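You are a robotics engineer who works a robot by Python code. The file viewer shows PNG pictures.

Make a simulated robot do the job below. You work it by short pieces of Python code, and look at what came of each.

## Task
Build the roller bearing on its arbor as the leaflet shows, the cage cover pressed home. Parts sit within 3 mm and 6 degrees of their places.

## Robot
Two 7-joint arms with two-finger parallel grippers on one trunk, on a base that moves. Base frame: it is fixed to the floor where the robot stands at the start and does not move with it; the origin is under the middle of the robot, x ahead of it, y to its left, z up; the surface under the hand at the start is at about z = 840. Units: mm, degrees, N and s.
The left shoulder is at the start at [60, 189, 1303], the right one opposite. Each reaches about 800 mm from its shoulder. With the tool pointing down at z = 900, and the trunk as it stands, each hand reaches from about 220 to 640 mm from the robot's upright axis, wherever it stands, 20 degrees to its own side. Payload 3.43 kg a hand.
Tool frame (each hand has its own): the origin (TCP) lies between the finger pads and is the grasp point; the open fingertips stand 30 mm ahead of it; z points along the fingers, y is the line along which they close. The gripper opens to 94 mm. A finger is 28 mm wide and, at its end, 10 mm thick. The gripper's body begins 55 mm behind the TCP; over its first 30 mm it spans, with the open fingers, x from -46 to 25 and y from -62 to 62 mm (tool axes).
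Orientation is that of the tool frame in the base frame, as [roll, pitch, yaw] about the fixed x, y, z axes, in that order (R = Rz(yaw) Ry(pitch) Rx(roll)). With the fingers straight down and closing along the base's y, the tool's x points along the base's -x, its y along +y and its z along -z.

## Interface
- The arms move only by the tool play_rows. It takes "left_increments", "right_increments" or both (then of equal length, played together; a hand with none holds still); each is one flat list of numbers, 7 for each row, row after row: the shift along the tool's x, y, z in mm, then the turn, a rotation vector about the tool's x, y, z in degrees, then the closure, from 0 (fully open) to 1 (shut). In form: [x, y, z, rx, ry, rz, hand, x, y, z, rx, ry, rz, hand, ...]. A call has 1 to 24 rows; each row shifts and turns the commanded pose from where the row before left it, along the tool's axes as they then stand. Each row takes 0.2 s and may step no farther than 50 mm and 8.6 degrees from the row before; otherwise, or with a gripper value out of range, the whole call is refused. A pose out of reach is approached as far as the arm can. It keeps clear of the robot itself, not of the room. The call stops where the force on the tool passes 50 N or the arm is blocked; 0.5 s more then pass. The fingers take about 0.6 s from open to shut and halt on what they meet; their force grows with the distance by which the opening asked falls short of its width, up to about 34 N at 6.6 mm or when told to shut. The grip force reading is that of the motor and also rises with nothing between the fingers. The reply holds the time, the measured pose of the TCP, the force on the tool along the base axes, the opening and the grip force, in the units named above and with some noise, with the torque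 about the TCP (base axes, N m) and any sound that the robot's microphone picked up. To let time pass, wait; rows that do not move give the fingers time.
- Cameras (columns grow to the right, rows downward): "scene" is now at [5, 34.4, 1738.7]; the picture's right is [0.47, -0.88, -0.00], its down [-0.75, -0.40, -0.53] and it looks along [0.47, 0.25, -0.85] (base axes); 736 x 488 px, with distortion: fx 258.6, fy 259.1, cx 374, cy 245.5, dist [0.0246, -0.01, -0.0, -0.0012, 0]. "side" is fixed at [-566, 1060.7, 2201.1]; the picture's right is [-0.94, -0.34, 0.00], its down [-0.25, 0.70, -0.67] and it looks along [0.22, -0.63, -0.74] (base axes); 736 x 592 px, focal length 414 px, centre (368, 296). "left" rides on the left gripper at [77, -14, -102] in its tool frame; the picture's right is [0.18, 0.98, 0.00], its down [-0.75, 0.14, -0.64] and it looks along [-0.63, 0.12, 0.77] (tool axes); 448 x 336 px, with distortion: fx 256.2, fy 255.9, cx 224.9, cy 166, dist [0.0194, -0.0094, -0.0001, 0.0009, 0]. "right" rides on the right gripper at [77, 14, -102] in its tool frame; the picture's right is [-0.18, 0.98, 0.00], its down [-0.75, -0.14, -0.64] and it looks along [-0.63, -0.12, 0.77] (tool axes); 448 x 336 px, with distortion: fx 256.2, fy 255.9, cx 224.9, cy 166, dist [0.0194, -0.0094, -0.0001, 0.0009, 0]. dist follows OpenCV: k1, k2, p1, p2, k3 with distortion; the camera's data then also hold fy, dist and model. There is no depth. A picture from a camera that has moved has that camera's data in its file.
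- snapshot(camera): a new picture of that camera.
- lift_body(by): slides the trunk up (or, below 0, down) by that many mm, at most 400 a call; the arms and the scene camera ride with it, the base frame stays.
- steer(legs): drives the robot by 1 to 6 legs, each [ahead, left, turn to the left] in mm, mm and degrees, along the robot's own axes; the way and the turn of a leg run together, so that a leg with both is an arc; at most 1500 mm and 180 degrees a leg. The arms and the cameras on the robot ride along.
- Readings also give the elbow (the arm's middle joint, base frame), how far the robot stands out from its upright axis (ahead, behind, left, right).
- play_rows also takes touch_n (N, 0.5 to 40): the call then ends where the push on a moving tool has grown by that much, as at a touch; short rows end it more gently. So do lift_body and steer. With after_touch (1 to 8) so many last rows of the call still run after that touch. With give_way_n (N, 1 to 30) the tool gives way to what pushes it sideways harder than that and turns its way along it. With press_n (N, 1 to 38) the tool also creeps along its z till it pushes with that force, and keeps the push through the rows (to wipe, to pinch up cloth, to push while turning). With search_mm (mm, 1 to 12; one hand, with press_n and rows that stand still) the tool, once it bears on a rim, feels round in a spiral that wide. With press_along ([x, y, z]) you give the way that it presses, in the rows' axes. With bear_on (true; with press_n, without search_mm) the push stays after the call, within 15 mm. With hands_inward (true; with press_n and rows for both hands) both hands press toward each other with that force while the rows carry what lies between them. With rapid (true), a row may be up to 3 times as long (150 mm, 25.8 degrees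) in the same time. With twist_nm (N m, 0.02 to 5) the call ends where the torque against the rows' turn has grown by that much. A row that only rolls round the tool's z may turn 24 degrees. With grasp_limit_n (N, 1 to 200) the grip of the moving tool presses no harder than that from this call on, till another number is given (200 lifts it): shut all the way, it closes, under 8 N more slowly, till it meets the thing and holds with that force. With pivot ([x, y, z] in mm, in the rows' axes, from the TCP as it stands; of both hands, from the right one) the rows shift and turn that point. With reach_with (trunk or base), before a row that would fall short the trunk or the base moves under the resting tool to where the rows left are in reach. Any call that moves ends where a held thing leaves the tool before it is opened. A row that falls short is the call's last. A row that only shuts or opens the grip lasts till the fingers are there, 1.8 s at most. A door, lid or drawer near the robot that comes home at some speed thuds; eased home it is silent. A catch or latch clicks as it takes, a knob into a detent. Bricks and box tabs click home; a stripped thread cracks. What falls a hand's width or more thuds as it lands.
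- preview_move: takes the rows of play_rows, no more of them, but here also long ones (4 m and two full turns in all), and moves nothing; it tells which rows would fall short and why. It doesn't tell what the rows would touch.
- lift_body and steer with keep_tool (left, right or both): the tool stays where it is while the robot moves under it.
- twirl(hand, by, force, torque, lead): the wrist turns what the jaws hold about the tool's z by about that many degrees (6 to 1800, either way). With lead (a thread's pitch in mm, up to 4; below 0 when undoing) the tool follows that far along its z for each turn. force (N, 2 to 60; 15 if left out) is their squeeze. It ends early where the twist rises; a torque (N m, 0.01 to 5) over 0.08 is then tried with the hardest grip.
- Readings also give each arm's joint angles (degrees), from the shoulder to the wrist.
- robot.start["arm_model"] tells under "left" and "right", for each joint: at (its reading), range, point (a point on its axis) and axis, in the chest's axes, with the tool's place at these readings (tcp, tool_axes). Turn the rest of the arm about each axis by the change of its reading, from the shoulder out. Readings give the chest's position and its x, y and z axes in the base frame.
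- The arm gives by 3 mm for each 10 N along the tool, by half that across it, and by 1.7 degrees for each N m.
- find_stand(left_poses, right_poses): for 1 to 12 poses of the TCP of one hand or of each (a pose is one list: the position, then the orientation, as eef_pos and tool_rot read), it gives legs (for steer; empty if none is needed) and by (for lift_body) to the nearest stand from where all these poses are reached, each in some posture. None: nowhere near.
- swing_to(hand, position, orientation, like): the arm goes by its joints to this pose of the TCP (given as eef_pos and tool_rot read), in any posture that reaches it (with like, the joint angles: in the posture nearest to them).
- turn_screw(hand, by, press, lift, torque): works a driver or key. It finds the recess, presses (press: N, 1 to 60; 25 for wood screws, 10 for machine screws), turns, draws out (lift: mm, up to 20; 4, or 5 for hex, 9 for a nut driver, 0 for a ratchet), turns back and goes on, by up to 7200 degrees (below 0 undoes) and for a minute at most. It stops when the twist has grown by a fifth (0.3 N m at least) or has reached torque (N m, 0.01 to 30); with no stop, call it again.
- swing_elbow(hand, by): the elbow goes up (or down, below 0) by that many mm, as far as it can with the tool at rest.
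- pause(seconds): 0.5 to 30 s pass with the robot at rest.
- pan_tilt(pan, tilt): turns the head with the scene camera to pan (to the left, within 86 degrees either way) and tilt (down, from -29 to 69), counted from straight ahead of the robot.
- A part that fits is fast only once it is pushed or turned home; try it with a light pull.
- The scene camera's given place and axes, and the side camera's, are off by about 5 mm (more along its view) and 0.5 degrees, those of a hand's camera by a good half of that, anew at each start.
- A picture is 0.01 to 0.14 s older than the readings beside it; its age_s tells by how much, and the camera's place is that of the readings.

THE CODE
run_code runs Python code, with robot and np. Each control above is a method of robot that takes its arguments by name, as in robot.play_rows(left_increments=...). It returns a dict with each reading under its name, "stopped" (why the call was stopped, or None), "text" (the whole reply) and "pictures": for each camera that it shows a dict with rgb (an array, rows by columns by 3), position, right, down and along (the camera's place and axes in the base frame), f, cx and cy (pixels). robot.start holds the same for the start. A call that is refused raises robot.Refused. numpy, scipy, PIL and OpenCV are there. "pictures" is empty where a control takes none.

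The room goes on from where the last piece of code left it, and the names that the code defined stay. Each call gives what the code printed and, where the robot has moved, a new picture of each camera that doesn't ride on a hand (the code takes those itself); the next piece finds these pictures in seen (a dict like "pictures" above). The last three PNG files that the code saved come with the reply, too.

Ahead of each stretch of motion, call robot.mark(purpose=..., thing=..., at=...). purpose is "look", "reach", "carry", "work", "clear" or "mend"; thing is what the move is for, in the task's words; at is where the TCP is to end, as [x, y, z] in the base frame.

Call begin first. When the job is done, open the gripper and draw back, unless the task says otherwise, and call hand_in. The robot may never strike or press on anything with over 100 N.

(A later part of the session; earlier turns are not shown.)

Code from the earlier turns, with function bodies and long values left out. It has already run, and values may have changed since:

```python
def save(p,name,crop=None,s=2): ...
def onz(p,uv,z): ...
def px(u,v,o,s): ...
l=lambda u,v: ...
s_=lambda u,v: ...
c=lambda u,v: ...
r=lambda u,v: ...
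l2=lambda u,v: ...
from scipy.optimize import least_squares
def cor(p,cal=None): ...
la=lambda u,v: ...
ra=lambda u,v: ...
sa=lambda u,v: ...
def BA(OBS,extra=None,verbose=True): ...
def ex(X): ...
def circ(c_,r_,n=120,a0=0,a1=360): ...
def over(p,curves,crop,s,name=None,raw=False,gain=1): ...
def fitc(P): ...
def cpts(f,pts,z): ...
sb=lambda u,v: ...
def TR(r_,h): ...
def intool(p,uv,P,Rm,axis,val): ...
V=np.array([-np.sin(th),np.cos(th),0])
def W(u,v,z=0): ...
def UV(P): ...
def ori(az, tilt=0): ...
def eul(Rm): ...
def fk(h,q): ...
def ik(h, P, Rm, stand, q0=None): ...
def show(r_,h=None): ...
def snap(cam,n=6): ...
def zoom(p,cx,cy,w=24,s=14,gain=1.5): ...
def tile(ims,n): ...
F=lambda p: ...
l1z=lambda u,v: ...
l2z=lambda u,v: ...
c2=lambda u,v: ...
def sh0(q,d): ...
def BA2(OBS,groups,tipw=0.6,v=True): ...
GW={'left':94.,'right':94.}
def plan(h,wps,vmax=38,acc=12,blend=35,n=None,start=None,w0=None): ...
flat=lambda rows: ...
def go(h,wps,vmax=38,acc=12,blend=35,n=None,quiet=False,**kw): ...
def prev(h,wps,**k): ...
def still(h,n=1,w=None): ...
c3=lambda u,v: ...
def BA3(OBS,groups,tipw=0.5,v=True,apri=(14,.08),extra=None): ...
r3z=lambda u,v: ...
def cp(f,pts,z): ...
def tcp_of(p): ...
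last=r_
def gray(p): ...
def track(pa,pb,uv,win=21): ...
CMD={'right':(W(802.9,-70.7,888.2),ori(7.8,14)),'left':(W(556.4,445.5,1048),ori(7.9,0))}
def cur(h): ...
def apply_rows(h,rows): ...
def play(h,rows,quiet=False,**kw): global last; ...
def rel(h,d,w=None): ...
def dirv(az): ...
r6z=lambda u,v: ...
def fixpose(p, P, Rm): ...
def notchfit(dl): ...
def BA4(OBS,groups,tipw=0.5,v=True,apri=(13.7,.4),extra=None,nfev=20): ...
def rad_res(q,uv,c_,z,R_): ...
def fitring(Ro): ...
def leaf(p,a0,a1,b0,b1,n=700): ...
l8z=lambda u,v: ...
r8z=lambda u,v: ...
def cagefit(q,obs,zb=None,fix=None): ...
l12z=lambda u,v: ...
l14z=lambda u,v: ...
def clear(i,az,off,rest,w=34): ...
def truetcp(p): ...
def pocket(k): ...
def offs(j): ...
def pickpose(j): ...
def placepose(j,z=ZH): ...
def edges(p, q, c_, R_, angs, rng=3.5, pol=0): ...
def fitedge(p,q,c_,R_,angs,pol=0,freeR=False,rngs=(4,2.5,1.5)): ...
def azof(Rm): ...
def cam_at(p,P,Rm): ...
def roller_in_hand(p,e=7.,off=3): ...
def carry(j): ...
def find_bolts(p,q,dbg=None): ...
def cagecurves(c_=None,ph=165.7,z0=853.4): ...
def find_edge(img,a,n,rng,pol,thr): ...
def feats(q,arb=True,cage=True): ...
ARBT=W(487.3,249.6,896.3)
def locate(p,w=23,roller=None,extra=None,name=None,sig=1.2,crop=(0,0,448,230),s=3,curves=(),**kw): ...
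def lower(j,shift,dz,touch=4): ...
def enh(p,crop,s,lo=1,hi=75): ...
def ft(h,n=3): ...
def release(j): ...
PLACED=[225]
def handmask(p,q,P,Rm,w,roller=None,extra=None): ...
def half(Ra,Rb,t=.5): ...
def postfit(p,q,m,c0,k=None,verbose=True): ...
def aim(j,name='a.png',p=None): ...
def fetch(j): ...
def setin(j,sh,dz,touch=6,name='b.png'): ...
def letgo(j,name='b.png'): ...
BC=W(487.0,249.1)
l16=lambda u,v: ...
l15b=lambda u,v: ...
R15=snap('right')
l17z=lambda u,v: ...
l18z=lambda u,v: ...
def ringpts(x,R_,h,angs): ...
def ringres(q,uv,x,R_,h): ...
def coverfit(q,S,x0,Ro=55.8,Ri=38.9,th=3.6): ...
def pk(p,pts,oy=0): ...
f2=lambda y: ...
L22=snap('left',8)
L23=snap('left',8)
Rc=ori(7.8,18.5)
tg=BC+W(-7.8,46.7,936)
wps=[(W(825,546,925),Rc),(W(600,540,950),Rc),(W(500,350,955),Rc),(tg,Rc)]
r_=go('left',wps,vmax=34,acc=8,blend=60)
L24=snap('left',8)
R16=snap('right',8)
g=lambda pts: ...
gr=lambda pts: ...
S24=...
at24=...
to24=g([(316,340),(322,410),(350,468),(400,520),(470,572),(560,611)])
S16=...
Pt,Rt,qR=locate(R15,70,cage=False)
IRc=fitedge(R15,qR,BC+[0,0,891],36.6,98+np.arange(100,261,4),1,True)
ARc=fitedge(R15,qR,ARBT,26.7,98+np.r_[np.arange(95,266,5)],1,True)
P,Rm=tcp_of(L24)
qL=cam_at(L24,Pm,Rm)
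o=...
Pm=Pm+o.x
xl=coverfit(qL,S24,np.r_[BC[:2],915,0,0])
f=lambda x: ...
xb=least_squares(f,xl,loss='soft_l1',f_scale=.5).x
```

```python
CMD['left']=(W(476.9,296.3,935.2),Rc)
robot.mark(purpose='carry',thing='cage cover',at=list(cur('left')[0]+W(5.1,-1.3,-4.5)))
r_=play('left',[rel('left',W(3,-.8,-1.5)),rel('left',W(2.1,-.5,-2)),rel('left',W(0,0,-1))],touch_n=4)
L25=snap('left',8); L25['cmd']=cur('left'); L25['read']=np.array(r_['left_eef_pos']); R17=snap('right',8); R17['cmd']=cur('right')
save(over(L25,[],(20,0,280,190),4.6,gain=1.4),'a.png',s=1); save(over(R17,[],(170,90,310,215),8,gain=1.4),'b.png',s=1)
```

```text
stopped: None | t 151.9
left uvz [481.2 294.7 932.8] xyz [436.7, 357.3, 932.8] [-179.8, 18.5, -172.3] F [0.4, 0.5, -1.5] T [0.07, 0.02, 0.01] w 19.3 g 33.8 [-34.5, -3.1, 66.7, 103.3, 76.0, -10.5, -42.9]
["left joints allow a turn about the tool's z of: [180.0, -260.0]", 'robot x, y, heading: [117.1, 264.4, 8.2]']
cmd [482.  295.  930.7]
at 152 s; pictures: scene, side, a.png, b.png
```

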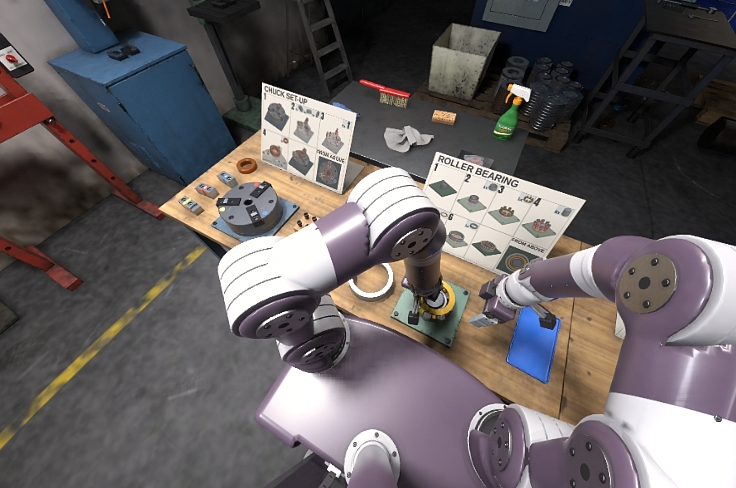

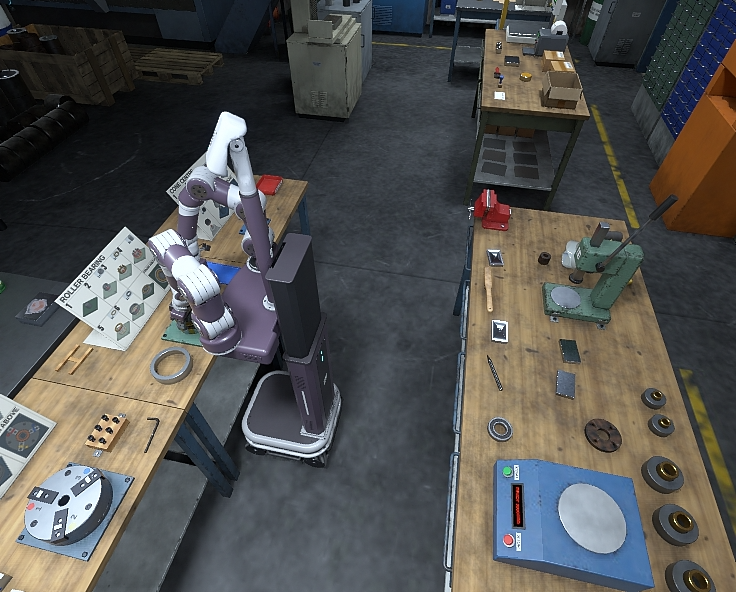

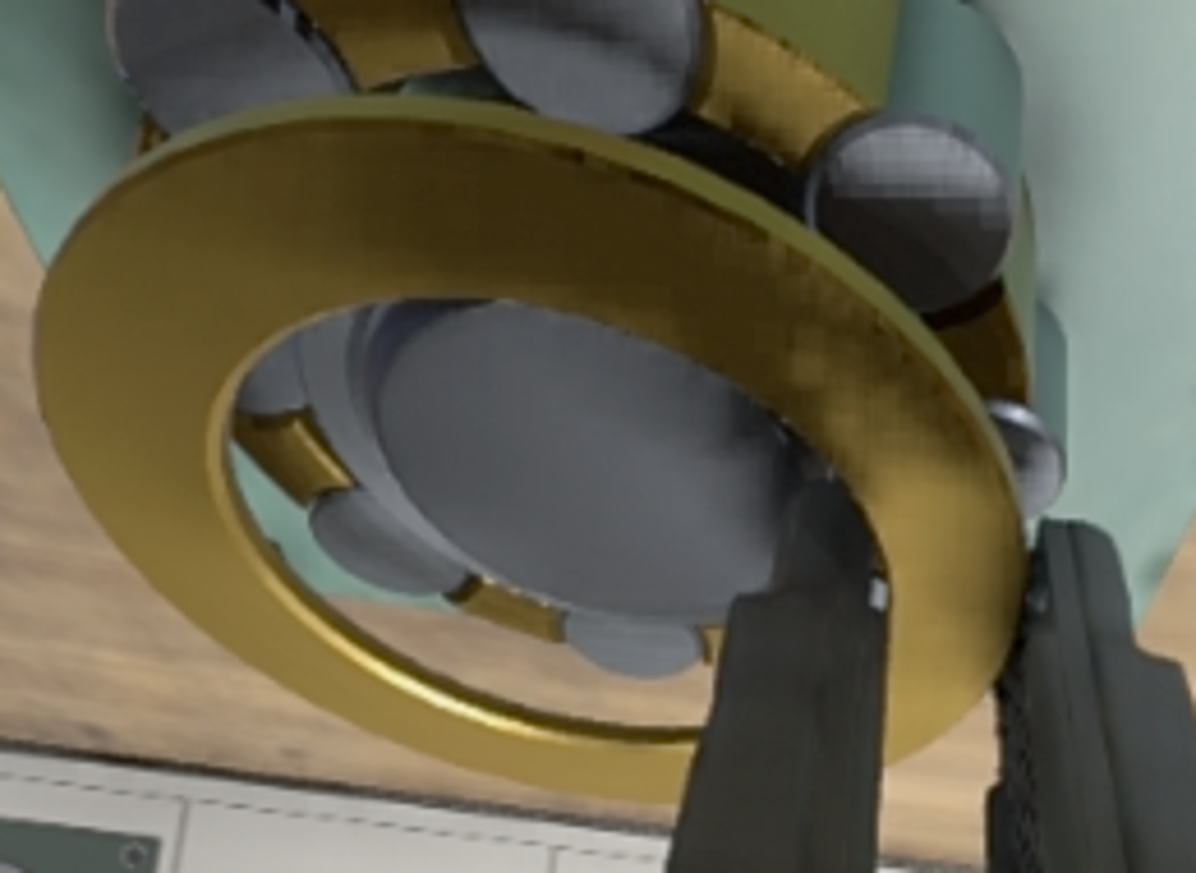

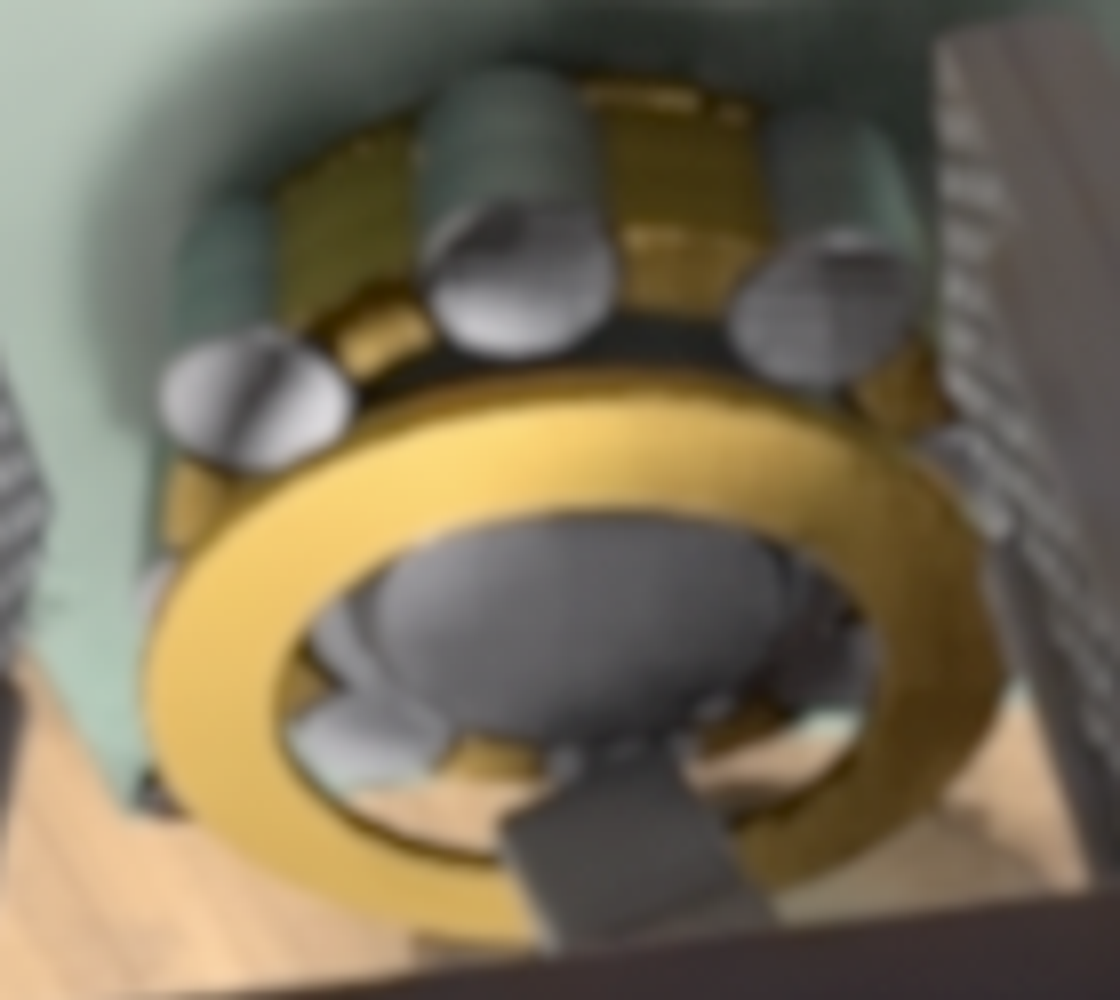

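```python
at25=g([(378,410),(398,352),(455,308),(400,480),(465,548),(560,598),(660,618),(720,617)])
to25=g([(299,345),(308,400),(340,460),(395,520),(465,572),(560,611)])
S17=dict(co=gr([(142,690),(170,795),(250,872),(360,928),(480,950),(800,880),(920,810),(1003,690)]),ci=gr([(295,645),(370,572),(480,525),(610,508),(740,522),(840,570),(885,650)]),cb=gr([(215,520),(330,445),(470,392),(640,370),(790,388),(900,438)]),cib=gr([(283,715),(330,785),(400,832),(480,853),(780,800),(865,725)]))
P,Rm=tcp_of(L25); Pm=(P+L25['read']+L25['cmd'][0])/3; qL=cam_at(L25,Pm,Rm); print(UV(P),UV(Pm))
rol=g([(810,205),(840,140),(910,118),(985,155),(1013,225),(985,290)]); 
o=least_squares(lambda d:np.r_[rad_res(dict(qL,position=qL['position']+d),at25,ARBT,896.3,26.9)/.4,d/[2,2,.6]],np.zeros(3)); print('left cam shift',UV(o.x),o.fun.round(1)); qL['position']=qL['position']+o.x; Pm=Pm+o.x
o=least_squares(lambda x:rad_res(qL,to25,x,891,36.6),BC[:2]); print('ring',UV(o.x),o.fun.round(1)); print('roller135',UV(fitc(onz(qL,rol,884))[0]),fitc(onz(qL,rol,884))[1],UV(pocket(135)))
qR2=dict(qR); qR2['position']=qR['position']+W(0,-.6,0)
xl=coverfit(qL,S24,np.r_[BC[:2],911,0,0]); xr=coverfit(qR2,S17,xl)
f=lambda x:np.concatenate([ringres(q_,S[k],x,R_,h) for q_,S in((qL,S24),(qR2,S17)) for k,R_,h in (('co',55.8,0),('ci',38.9,0),('cb',55.8,-3.6),('cib',38.9,-3.6))])
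xb=least_squares(f,xl,loss='soft_l1',f_scale=.5).x; print('both',UV(xb[:3]),xb[3:].round(1),'low corner',UV(Pm+Rm@[14,0,30]),'tcp',UV(Pm))
save(over(dict(qR,rgb=R15['rgb']),[circ(W(487.4,249.3,891),36.8),circ(ARBT,26.9)]+[circ(pocket(k)+[0,0,884],11.6,40) for k in PLACED],(170,90,310,215),8,raw=True),'a.png',s=1)
```

```text
[483.  295.5 932.5] [482.1 295.1 932. ]
left cam shift [ 0.3 -0.3 -1.6] [ 0.8  0.9  2.1  0.2 -0.8 -0.8  0.7  3.7  0.1 -0.1 -2.6]
ring [487.5 248.4] [-0.   0.1 -0.1 -0.2  0.3 -0.1]
roller135 [451.  283.2] 11.56 [451.3 284.3   0. ]
centre [488.1 248.4 911. ] normal lean u,v [-0.3 -0.1] rms 0.53
centre [487.9 250.5 911.9] normal lean u,v [-2. -0.] rms 0.63
both [487.3 249.2 912.1] [ 0.  -0.1] low corner [478.6 294.7 897.5] tcp [482.3 294.8 930.4]
at 152 s; pictures: a.png
```

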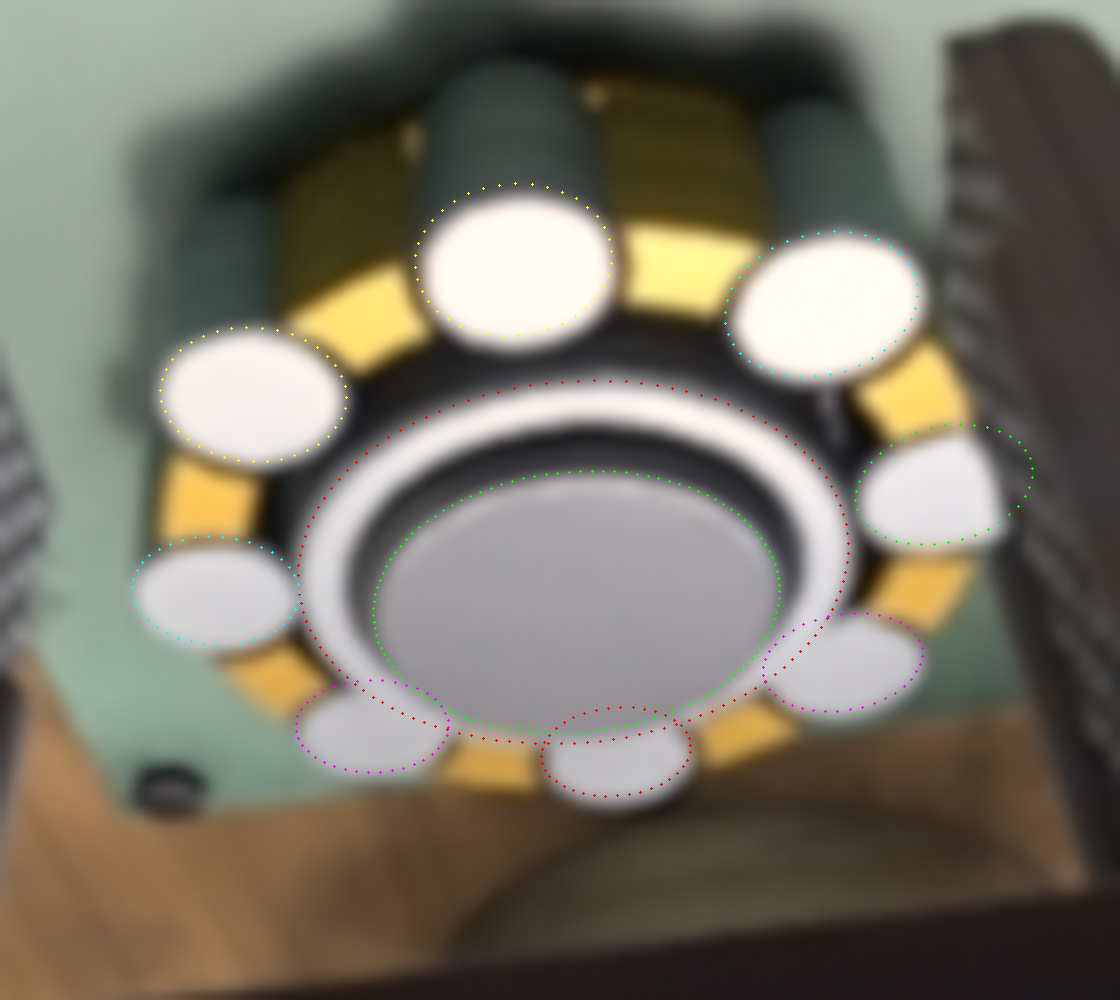

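```python
CMD['left']=(W(482.2,294.9,931.2),Rc)
robot.mark(purpose='clear',thing='cage cover',at=list(cur('left')[0]))
r_=play('left',still('left',2,30)); print(r_['text'].split('\n')[-3:])
L26=snap('left',8); L26['cmd']=cur('left'); R18=snap('right',8); R18['cmd']=cur('right')
save(over(L26,[],(20,0,280,190),4.6,gain=1.4),'a.png',s=1); save(over(R18,[],(170,90,310,215),8,gain=1.4),'b.png',s=1)
```

```text
stopped: None | t 152.7
left uvz [481.6 294.7 932.4] xyz [437.2, 357.3, 932.4] [-179.8, 18.5, -172.3] F [-0.09, -0.01, -1.03] T [-0.03, -0.03, -0.01] w 30.3 g 0.1 [-34.5, -2.9, 66.7, 103.1, 76.0, -10.4, -42.9]
["left joints allow a turn about the tool's z of: [180.0, -260.0]", 'robot x, y, heading: [117.1, 264.4, 8.2]']
cmd [482.2 294.9 931.2]
['chest position: [120.0, 264.9, 1183.9]', 'chest axes: [[0.9906, 0.1371, -0.0008], [-0.1371, 0.9906, 0.0002], [0.0008, -0.0001, 1.0]]', 'head pan, tilt: [28.2, 57.7]']
at 153 s; pictures: scene, side, a.png, b.png
```

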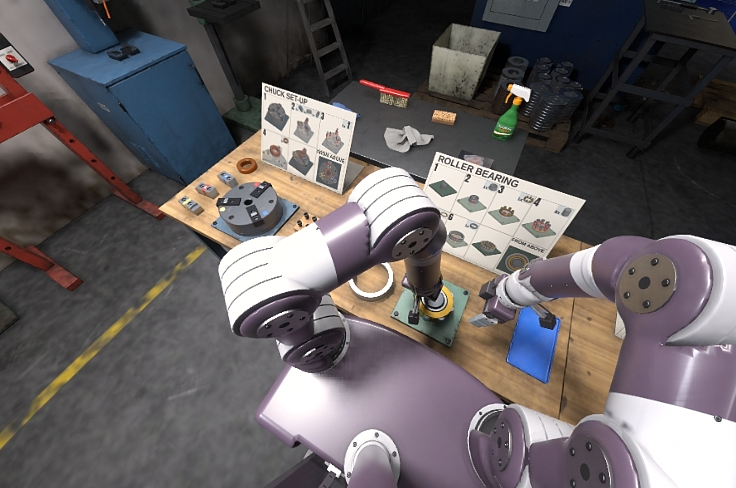

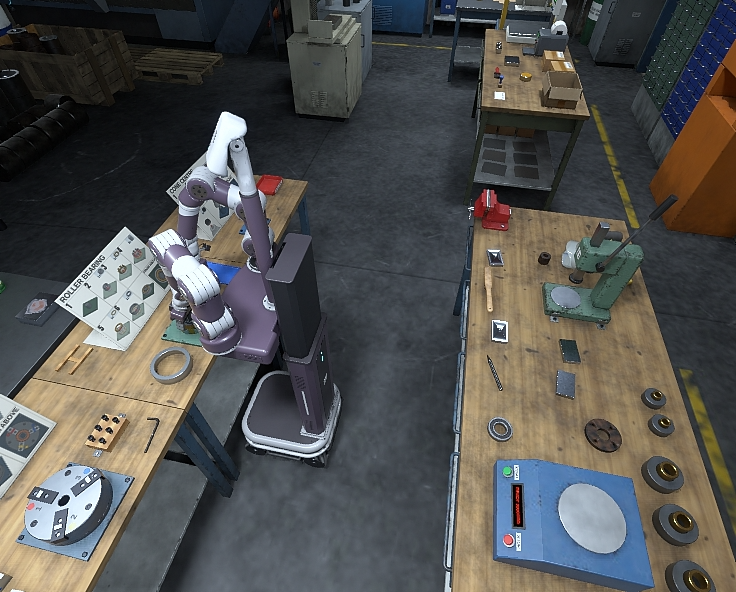

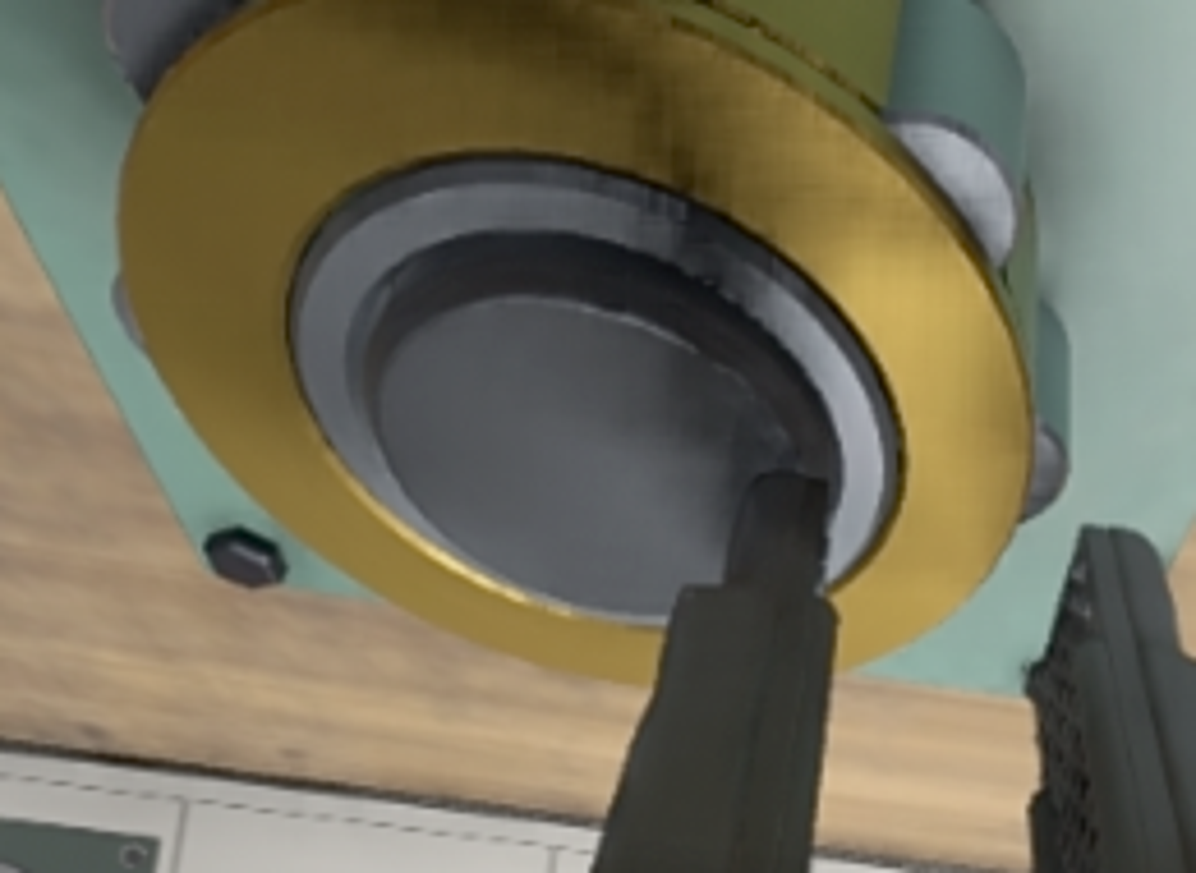

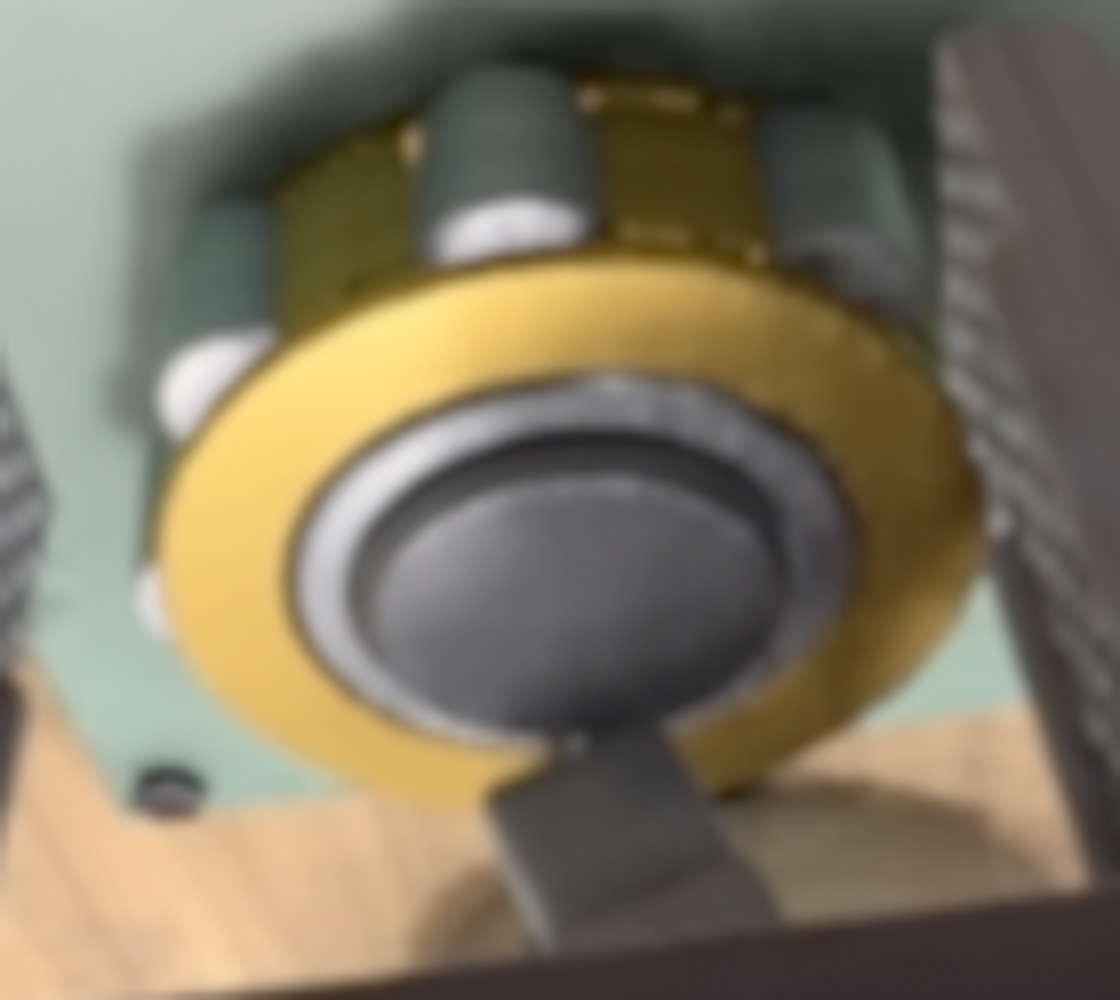

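```python
P0,Rm=cur('left'); Rp=ori(7.8-67.5); tg=W(487.2,249.1,925)
wps=[(P0+[0,0,16],Rm,34),(W(486,262,950),ori(7.8-45,4),80),(tg+[0,0,16],Rp,88),(tg,Rp,88)]
prev('left',wps,vmax=34,acc=11,blend=25)
robot.mark(purpose='reach',thing='cage cover',at=list(tg))
r_=go('left',wps,vmax=34,acc=11,blend=25)
L27=snap('left',6); L27['cmd']=cur('left'); R19=snap('right',8); R19['cmd']=cur('right')
save(L27,'a.png',s=2.5); save(over(R19,[],(170,90,310,215),8,gain=1.4),'b.png',s=1); print(UV(tcp_of(L27)[0]))
```

```text
14 rows left hand would fall short: row 8, 9, 10, 11 (row 8: the arm can't take that pose from this posture; short by 4.0 mm and 6.0 degrees; another posture of the arm reaches the last pose; with reach_with the robot looks for a place from which the rows are in reach)
stopped: None | t 154.8
left uvz [482.8 269.9 950.2] xyz [441.7, 332.9, 950.2] [179.1, 7.3, 151.9] F [-0.9, 0.0, 0.2] T [0.01, -0.03, -0.03] w 75.2 g 0.1 [-31.8, 39.5, -4.8, 137.9, 70.4, -0.4, -74.5]
["left hand out of reach, approached as far as the arm can: row 8 (row 8: the arm can't take that pose from this posture; short by 4.0 mm and 6.0 degrees)", "left joints allow a turn about the tool's z of: [130.0, -340.0]", 'robot x, y, heading: [117.1, 264.4, 8.2]']
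cmd [487.2 249.1 925. ]
[485.7 269.  947.8]
at 155 s; pictures: scene, side, a.png, b.png
```

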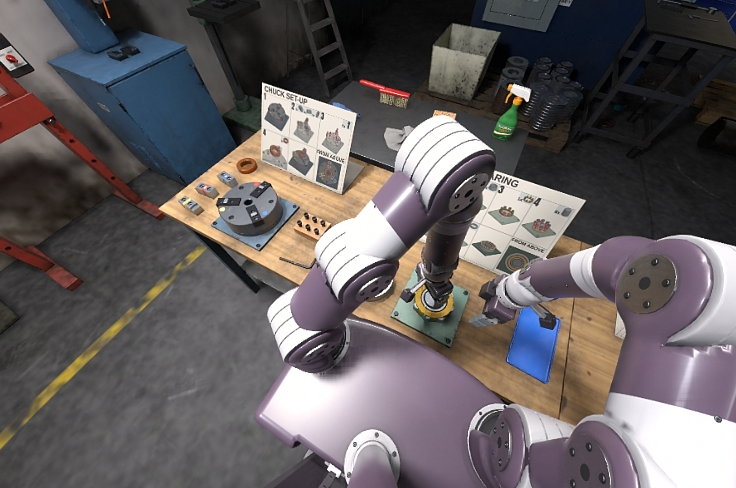

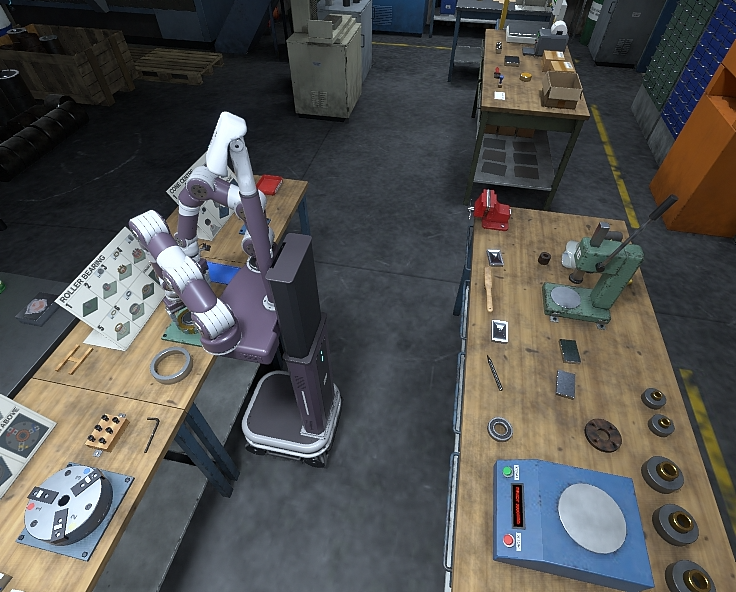

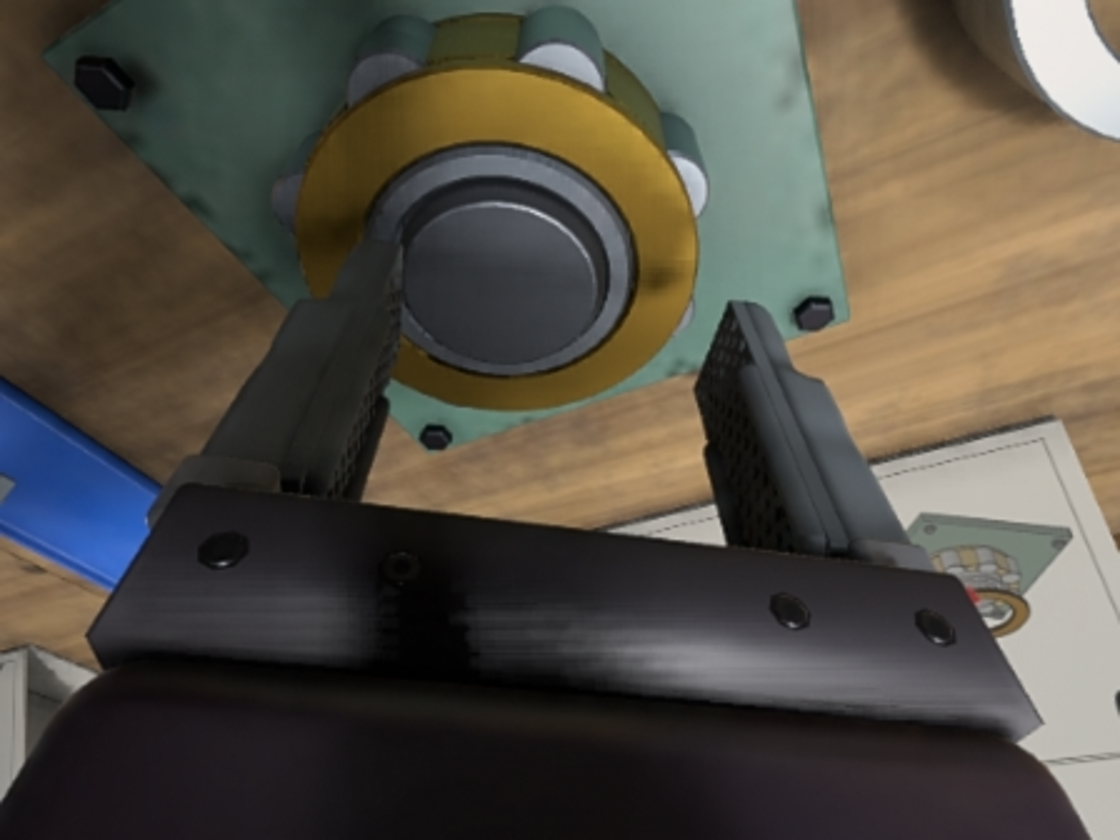

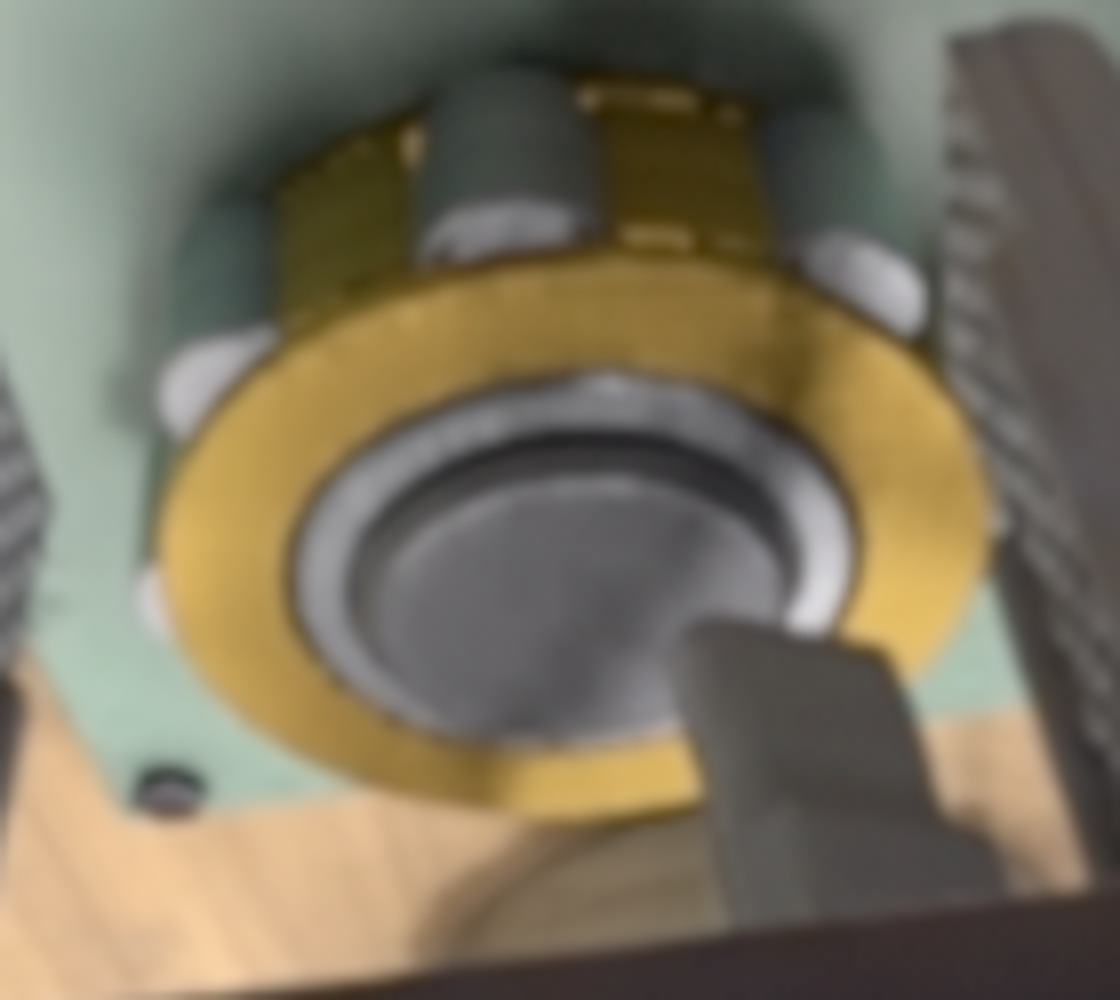

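```python
Pr,Rr=TR(last,'left'); CMD['left']=((Pr+tcp_of(L27)[0])/2,Rr); GW['left']=75.2
for azd in (-67.5,-22.5):
    Rp=ori(7.8+azd)
    for kw in (dict(vmax=34,acc=11),dict(vmax=15,acc=6)):
        print(azd,kw); _=prev('left',[(tg+[0,0,16],Rp,88),(tg,Rp,88)],blend=15,**kw)
stand=[last['chest position'][0],last['chest position'][1],7.88,last['chest position'][2]]
print(ik('left',tg+[0,0,10],ori(7.8-67.5),stand,[-33,27,25,117,0,15,-35])[0].round(0))
```

```text
-67.5 {'vmax': 34, 'acc': 11}
8 rows left hand would fall short: row 2, 3, 4, 5, 6 (row 2: the arm can't take that pose from this posture; short by 4.0 mm and 4.0 degrees; another posture of the arm reaches the last pose; with reach_with the robot looks for a place from which the rows are in reach)
-67.5 {'vmax': 15, 'acc': 6}
14 rows left hand would fall short: row 12 (row 12: joint 3, 4, 5, 7 at its end (1 is at the shoulder); short by 3.0 mm and 3.0 degrees; another posture of the arm reaches the last pose; with reach_with the robot looks for a place from which the rows are in reach)
-22.5 {'vmax': 34, 'acc': 11}
6 rows left hand would fall short: row 3, 4 (row 3: joint 5 at its end (1 is at the shoulder); short by 7.0 mm and 5.0 degrees; another posture of the arm reaches the last pose; with reach_with the robot looks for a place from which the rows are in reach)
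-22.5 {'vmax': 15, 'acc': 6}
8 rows left hand would fall short: row 2, 4 (row 2: the arm can't take that pose from this posture; short by 4.0 mm and 2.0 degrees; another posture of the arm reaches the last pose; with reach_with the robot looks for a place from which the rows are in reach)
[-34.  30.  23. 112.   0.  15. -34.]
at 155 s; pictures: scene, side
```

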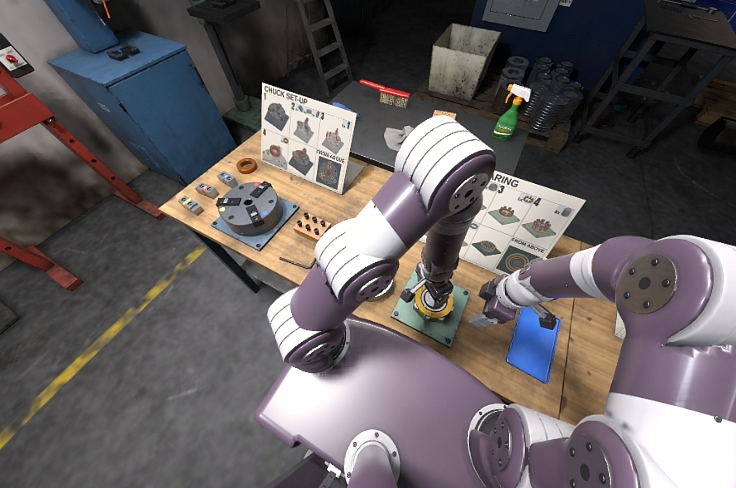

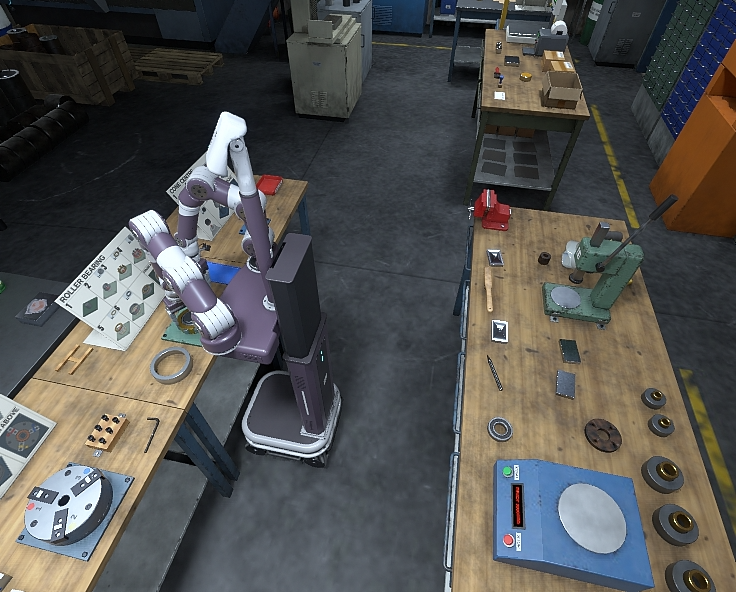

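```python
Rp=ori(7.8-67.5); hv=tg+[0,0,25]
qa=np.array(last['left_joint angles']); qb,e=ik('left',hv,Rp,stand,[-34,28,22,114,0,17,-34]); print(qb.round(1),e)
A=np.array(last['chest axes']).T; Cp=np.array(last['chest position'])
for t in np.linspace(0,1,9):
    p,Rr,pts=fk('left',qa+(qb-qa)*t); P=A@p+Cp; Rw=A@Rr; tips=np.array([P+Rw@[x,y,30] for x in(-14,14) for y in(-48,48)]); body=np.array([P+Rw@[x,y,-55] for x in(-46,25) for y in(-62,62)])
    print(UV(P),'low tip',tips[:,2].min().round(1),'body min v',(body@V).min().round(0))
```

```text
[-34.1  27.8  21.4 113.4   0.2  17.5 -33.6] 4.060037138375995e-06
[482.5 269.7 950.7] low tip 918.3 body min v 196.0
[483.7 258.6 951.2] low tip 919.1 body min v 187.0
[483.6 249.8 951.5] low tip 918.5 body min v 180.0
[482.7 243.6 951.6] low tip 918.0 body min v 175.0
[481.6 240.  951.4] low tip 917.7 body min v 173.0
[480.9 239.  951. ] low tip 917.5 body min v 173.0
[481.3 240.4 950.5] low tip 917.6 body min v 174.0
[483.2 243.9 950. ] low tip 918.3 body min v 178.0
[487.  249.2 949.7] low tip 919.6 body min v 183.0
at 155 s; pictures: none, as the robot has not moved
```

```python
import inspect
print(CMD, GW)
print(hv, eul(Rp))
print(last['text'])
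```

```text
{'right': (array([464.17259603, 199.84444224, 985.        ]), array([[ 1.33653748e-01, -9.90747840e-01, -2.35667618e-02],
       [-9.75696155e-01, -1.35715572e-01,  1.72041557e-01],
       [-1.73648178e-01,  5.99240860e-17, -9.84807753e-01]])), 'left': (array([443.185218  , 332.63851768, 948.98784651]), array([[-0.87497674,  0.46919319,  0.11947161],
       [ 0.46719407,  0.88295811, -0.04598571],
       [-0.12706461,  0.01558   , -0.99177208]]))} {'left': 75.2, 'right': 70.0}
[448.88559878 312.91591395 950.        ] [np.float64(180.0), np.float64(0.0), np.float64(120.3)]
clock: 154.8
left_eef_pos: [441.7, 332.9, 950.2]
left_tool_rot: [179.1, 7.3, 151.9]
left_wrist_force: [-0.9, 0.0, 0.2]
left_ft_torque: [0.01, -0.03, -0.03]
left_width: 75.2
left_finger_force: 0.1
left_joint angles: [-31.8, 39.5, -4.8, 137.9, 70.4, -0.4, -74.5]
left_elbow: [351.3, 371.3, 1417.0]
left hand out of reach, approached as far as the arm can: row 8 (row 8: the arm can't take that pose from this posture; short by 4.0 mm and 6.0 degrees)
right_eef_pos: [463.2, 199.0, 984.8]
right_tool_rot: [-179.7, 9.8, -82.2]
right_wrist_force: [-0.1, 1.1, 0.9]
right_ft_torque: [0.02, 0.0, 0.01]
right_width: 69.3
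right_finger_force: 0.1
right_joint angles: [-8.9, -1.9, 49.8, 109.5, 25.7, 22.8, -104.7]
right_elbow: [332.8, 125.9, 1423.4]
left joints allow a turn about the tool's z of: [130.0, -340.0]
trunk travel left (down, up): [-757.0, 233.0]
robot x, y, heading: [117.1, 264.4, 8.2]
stands out: [381.0, 265.0, 279.0, 264.0]
chest position: [120.2, 264.8, 1183.9]
chest axes: [[0.9906, 0.1371, -0.001], [-0.1371, 0.9906, 0.0003], [0.001, -0.0002, 1.0]]
head pan, tilt: [28.2, 57.7]
at 155 s; pictures: none, as the robot has not moved
```

```python
robot.mark(purpose='reach',thing='cage cover',at=[float(x) for x in W(487.2,249.1,922)])
r_=robot.swing_to(hand='left', position=[float(x) for x in hv], orientation=[float(x) for x in eul(Rp)], like=[-34.1,27.8,21.4,113.4,0.2,17.5,-33.6])
last=r_; CMD['left']=(hv,Rp); show(r_)
pl=snap('left'); pr=snap('right')
pl['cmd']=CMD['left']
P_,R_=tcp_of(pl); print(UV(P_),eul(R_))
save(pl,'l.png',s=2); save(pr,'r.png',s=2)
```

```text
stopped: None | t 156.6
left uvz [487.4 248.5 949.5] xyz [449.2, 312.4, 949.5] [179.9, 0.1, 120.1] F [-0.5, 0.4, 0.4] T [0.0, -0.05, -0.02] w 75.2 g 0.0 [-34.3, 31.6, 11.2, 120.3, -0.1, 16.6, -33.4]
right uvz [486.9 133.8 985.1] xyz [464.2, 198.6, 985.1] [-179.8, 9.9, -82.2] F [-0.9, 0.0, 0.9] T [0.01, -0.01, -0.05] w 69.3 g 0.1 [-8.7, -0.8, 45.8, 111.7, 25.1, 23.5, -104.3]
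['robot x, y, heading: [117.1, 264.4, 8.2]']
[487.7 247.6 948.1] [np.float64(179.9157261199111), np.float64(0.29399047007241563), np.float64(120.14279748347808)]
at 157 s; pictures: scene, side, l.png, r.png
```

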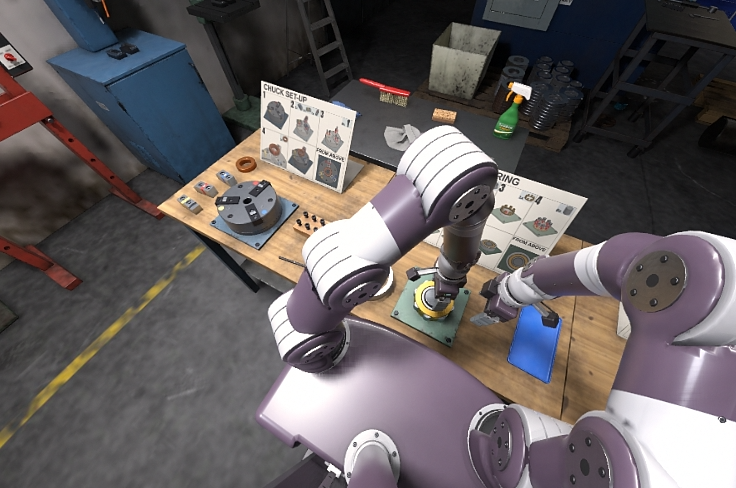

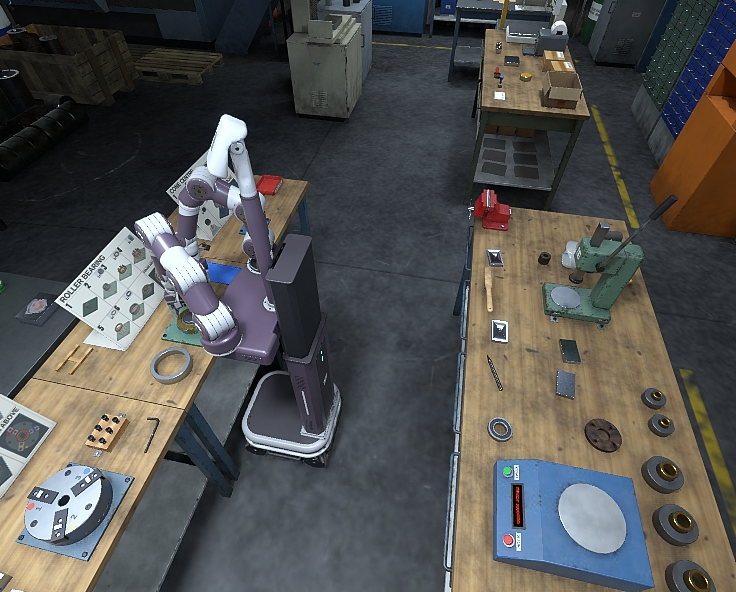

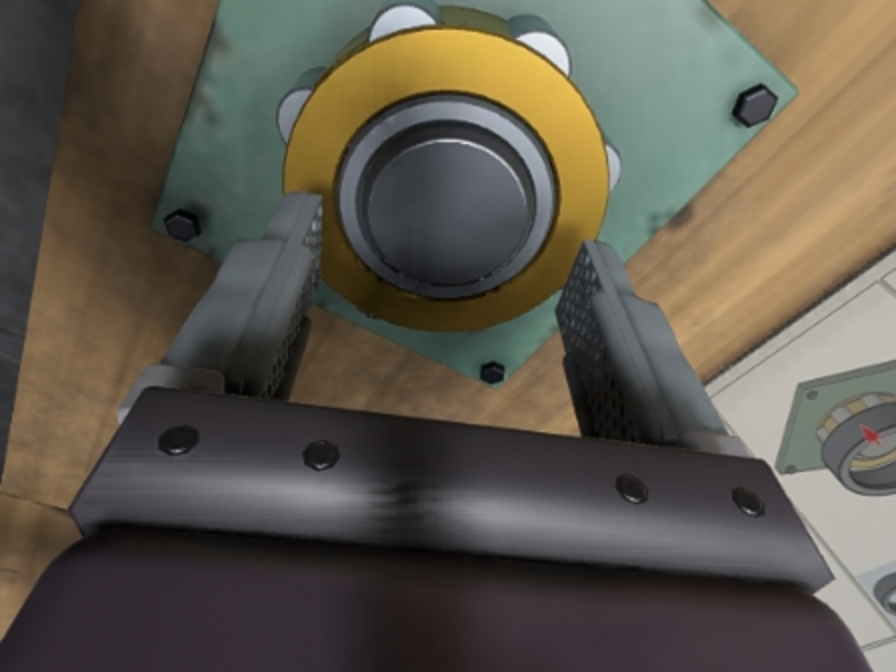

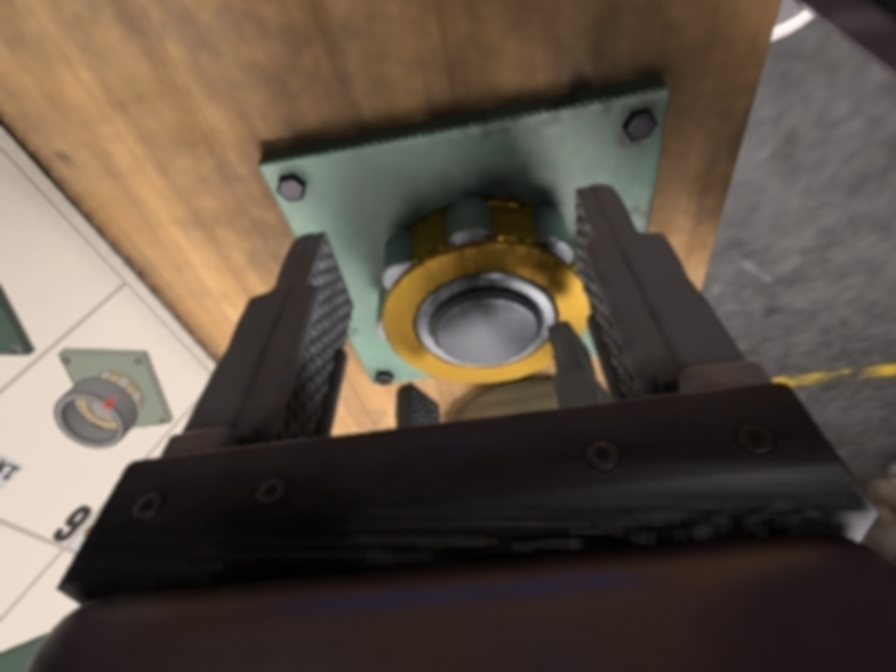

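```python
Pt,Rm,q=locate(pl,w=75.2,name='a.png',crop=(60,0,420,220),s=3,curves=[circ(BC+[0,0,890],55.8,72),circ(BC+[0,0,890],38.9,72)])
print(UV(Pt), BC, UV(BC))
pl0,q0,pr0=pl,q,pr
```

```text
{'arb': (28, 0.18), 'cage': (6, 0.49), 'plate0': (30, 0.55), 'plate1': (23, -0.09), 'plate2': (10, -0.34), 'plate3': (31, -0.04)} true-cmd [ 1.6 -1.4 -1.7] true-pic [1.  0.1 0.2]
[488.8 247.7 948.3] [448.68744922 312.88877084   0.        ] [487.  249.1   0. ]
at 157 s; pictures: a.png
```

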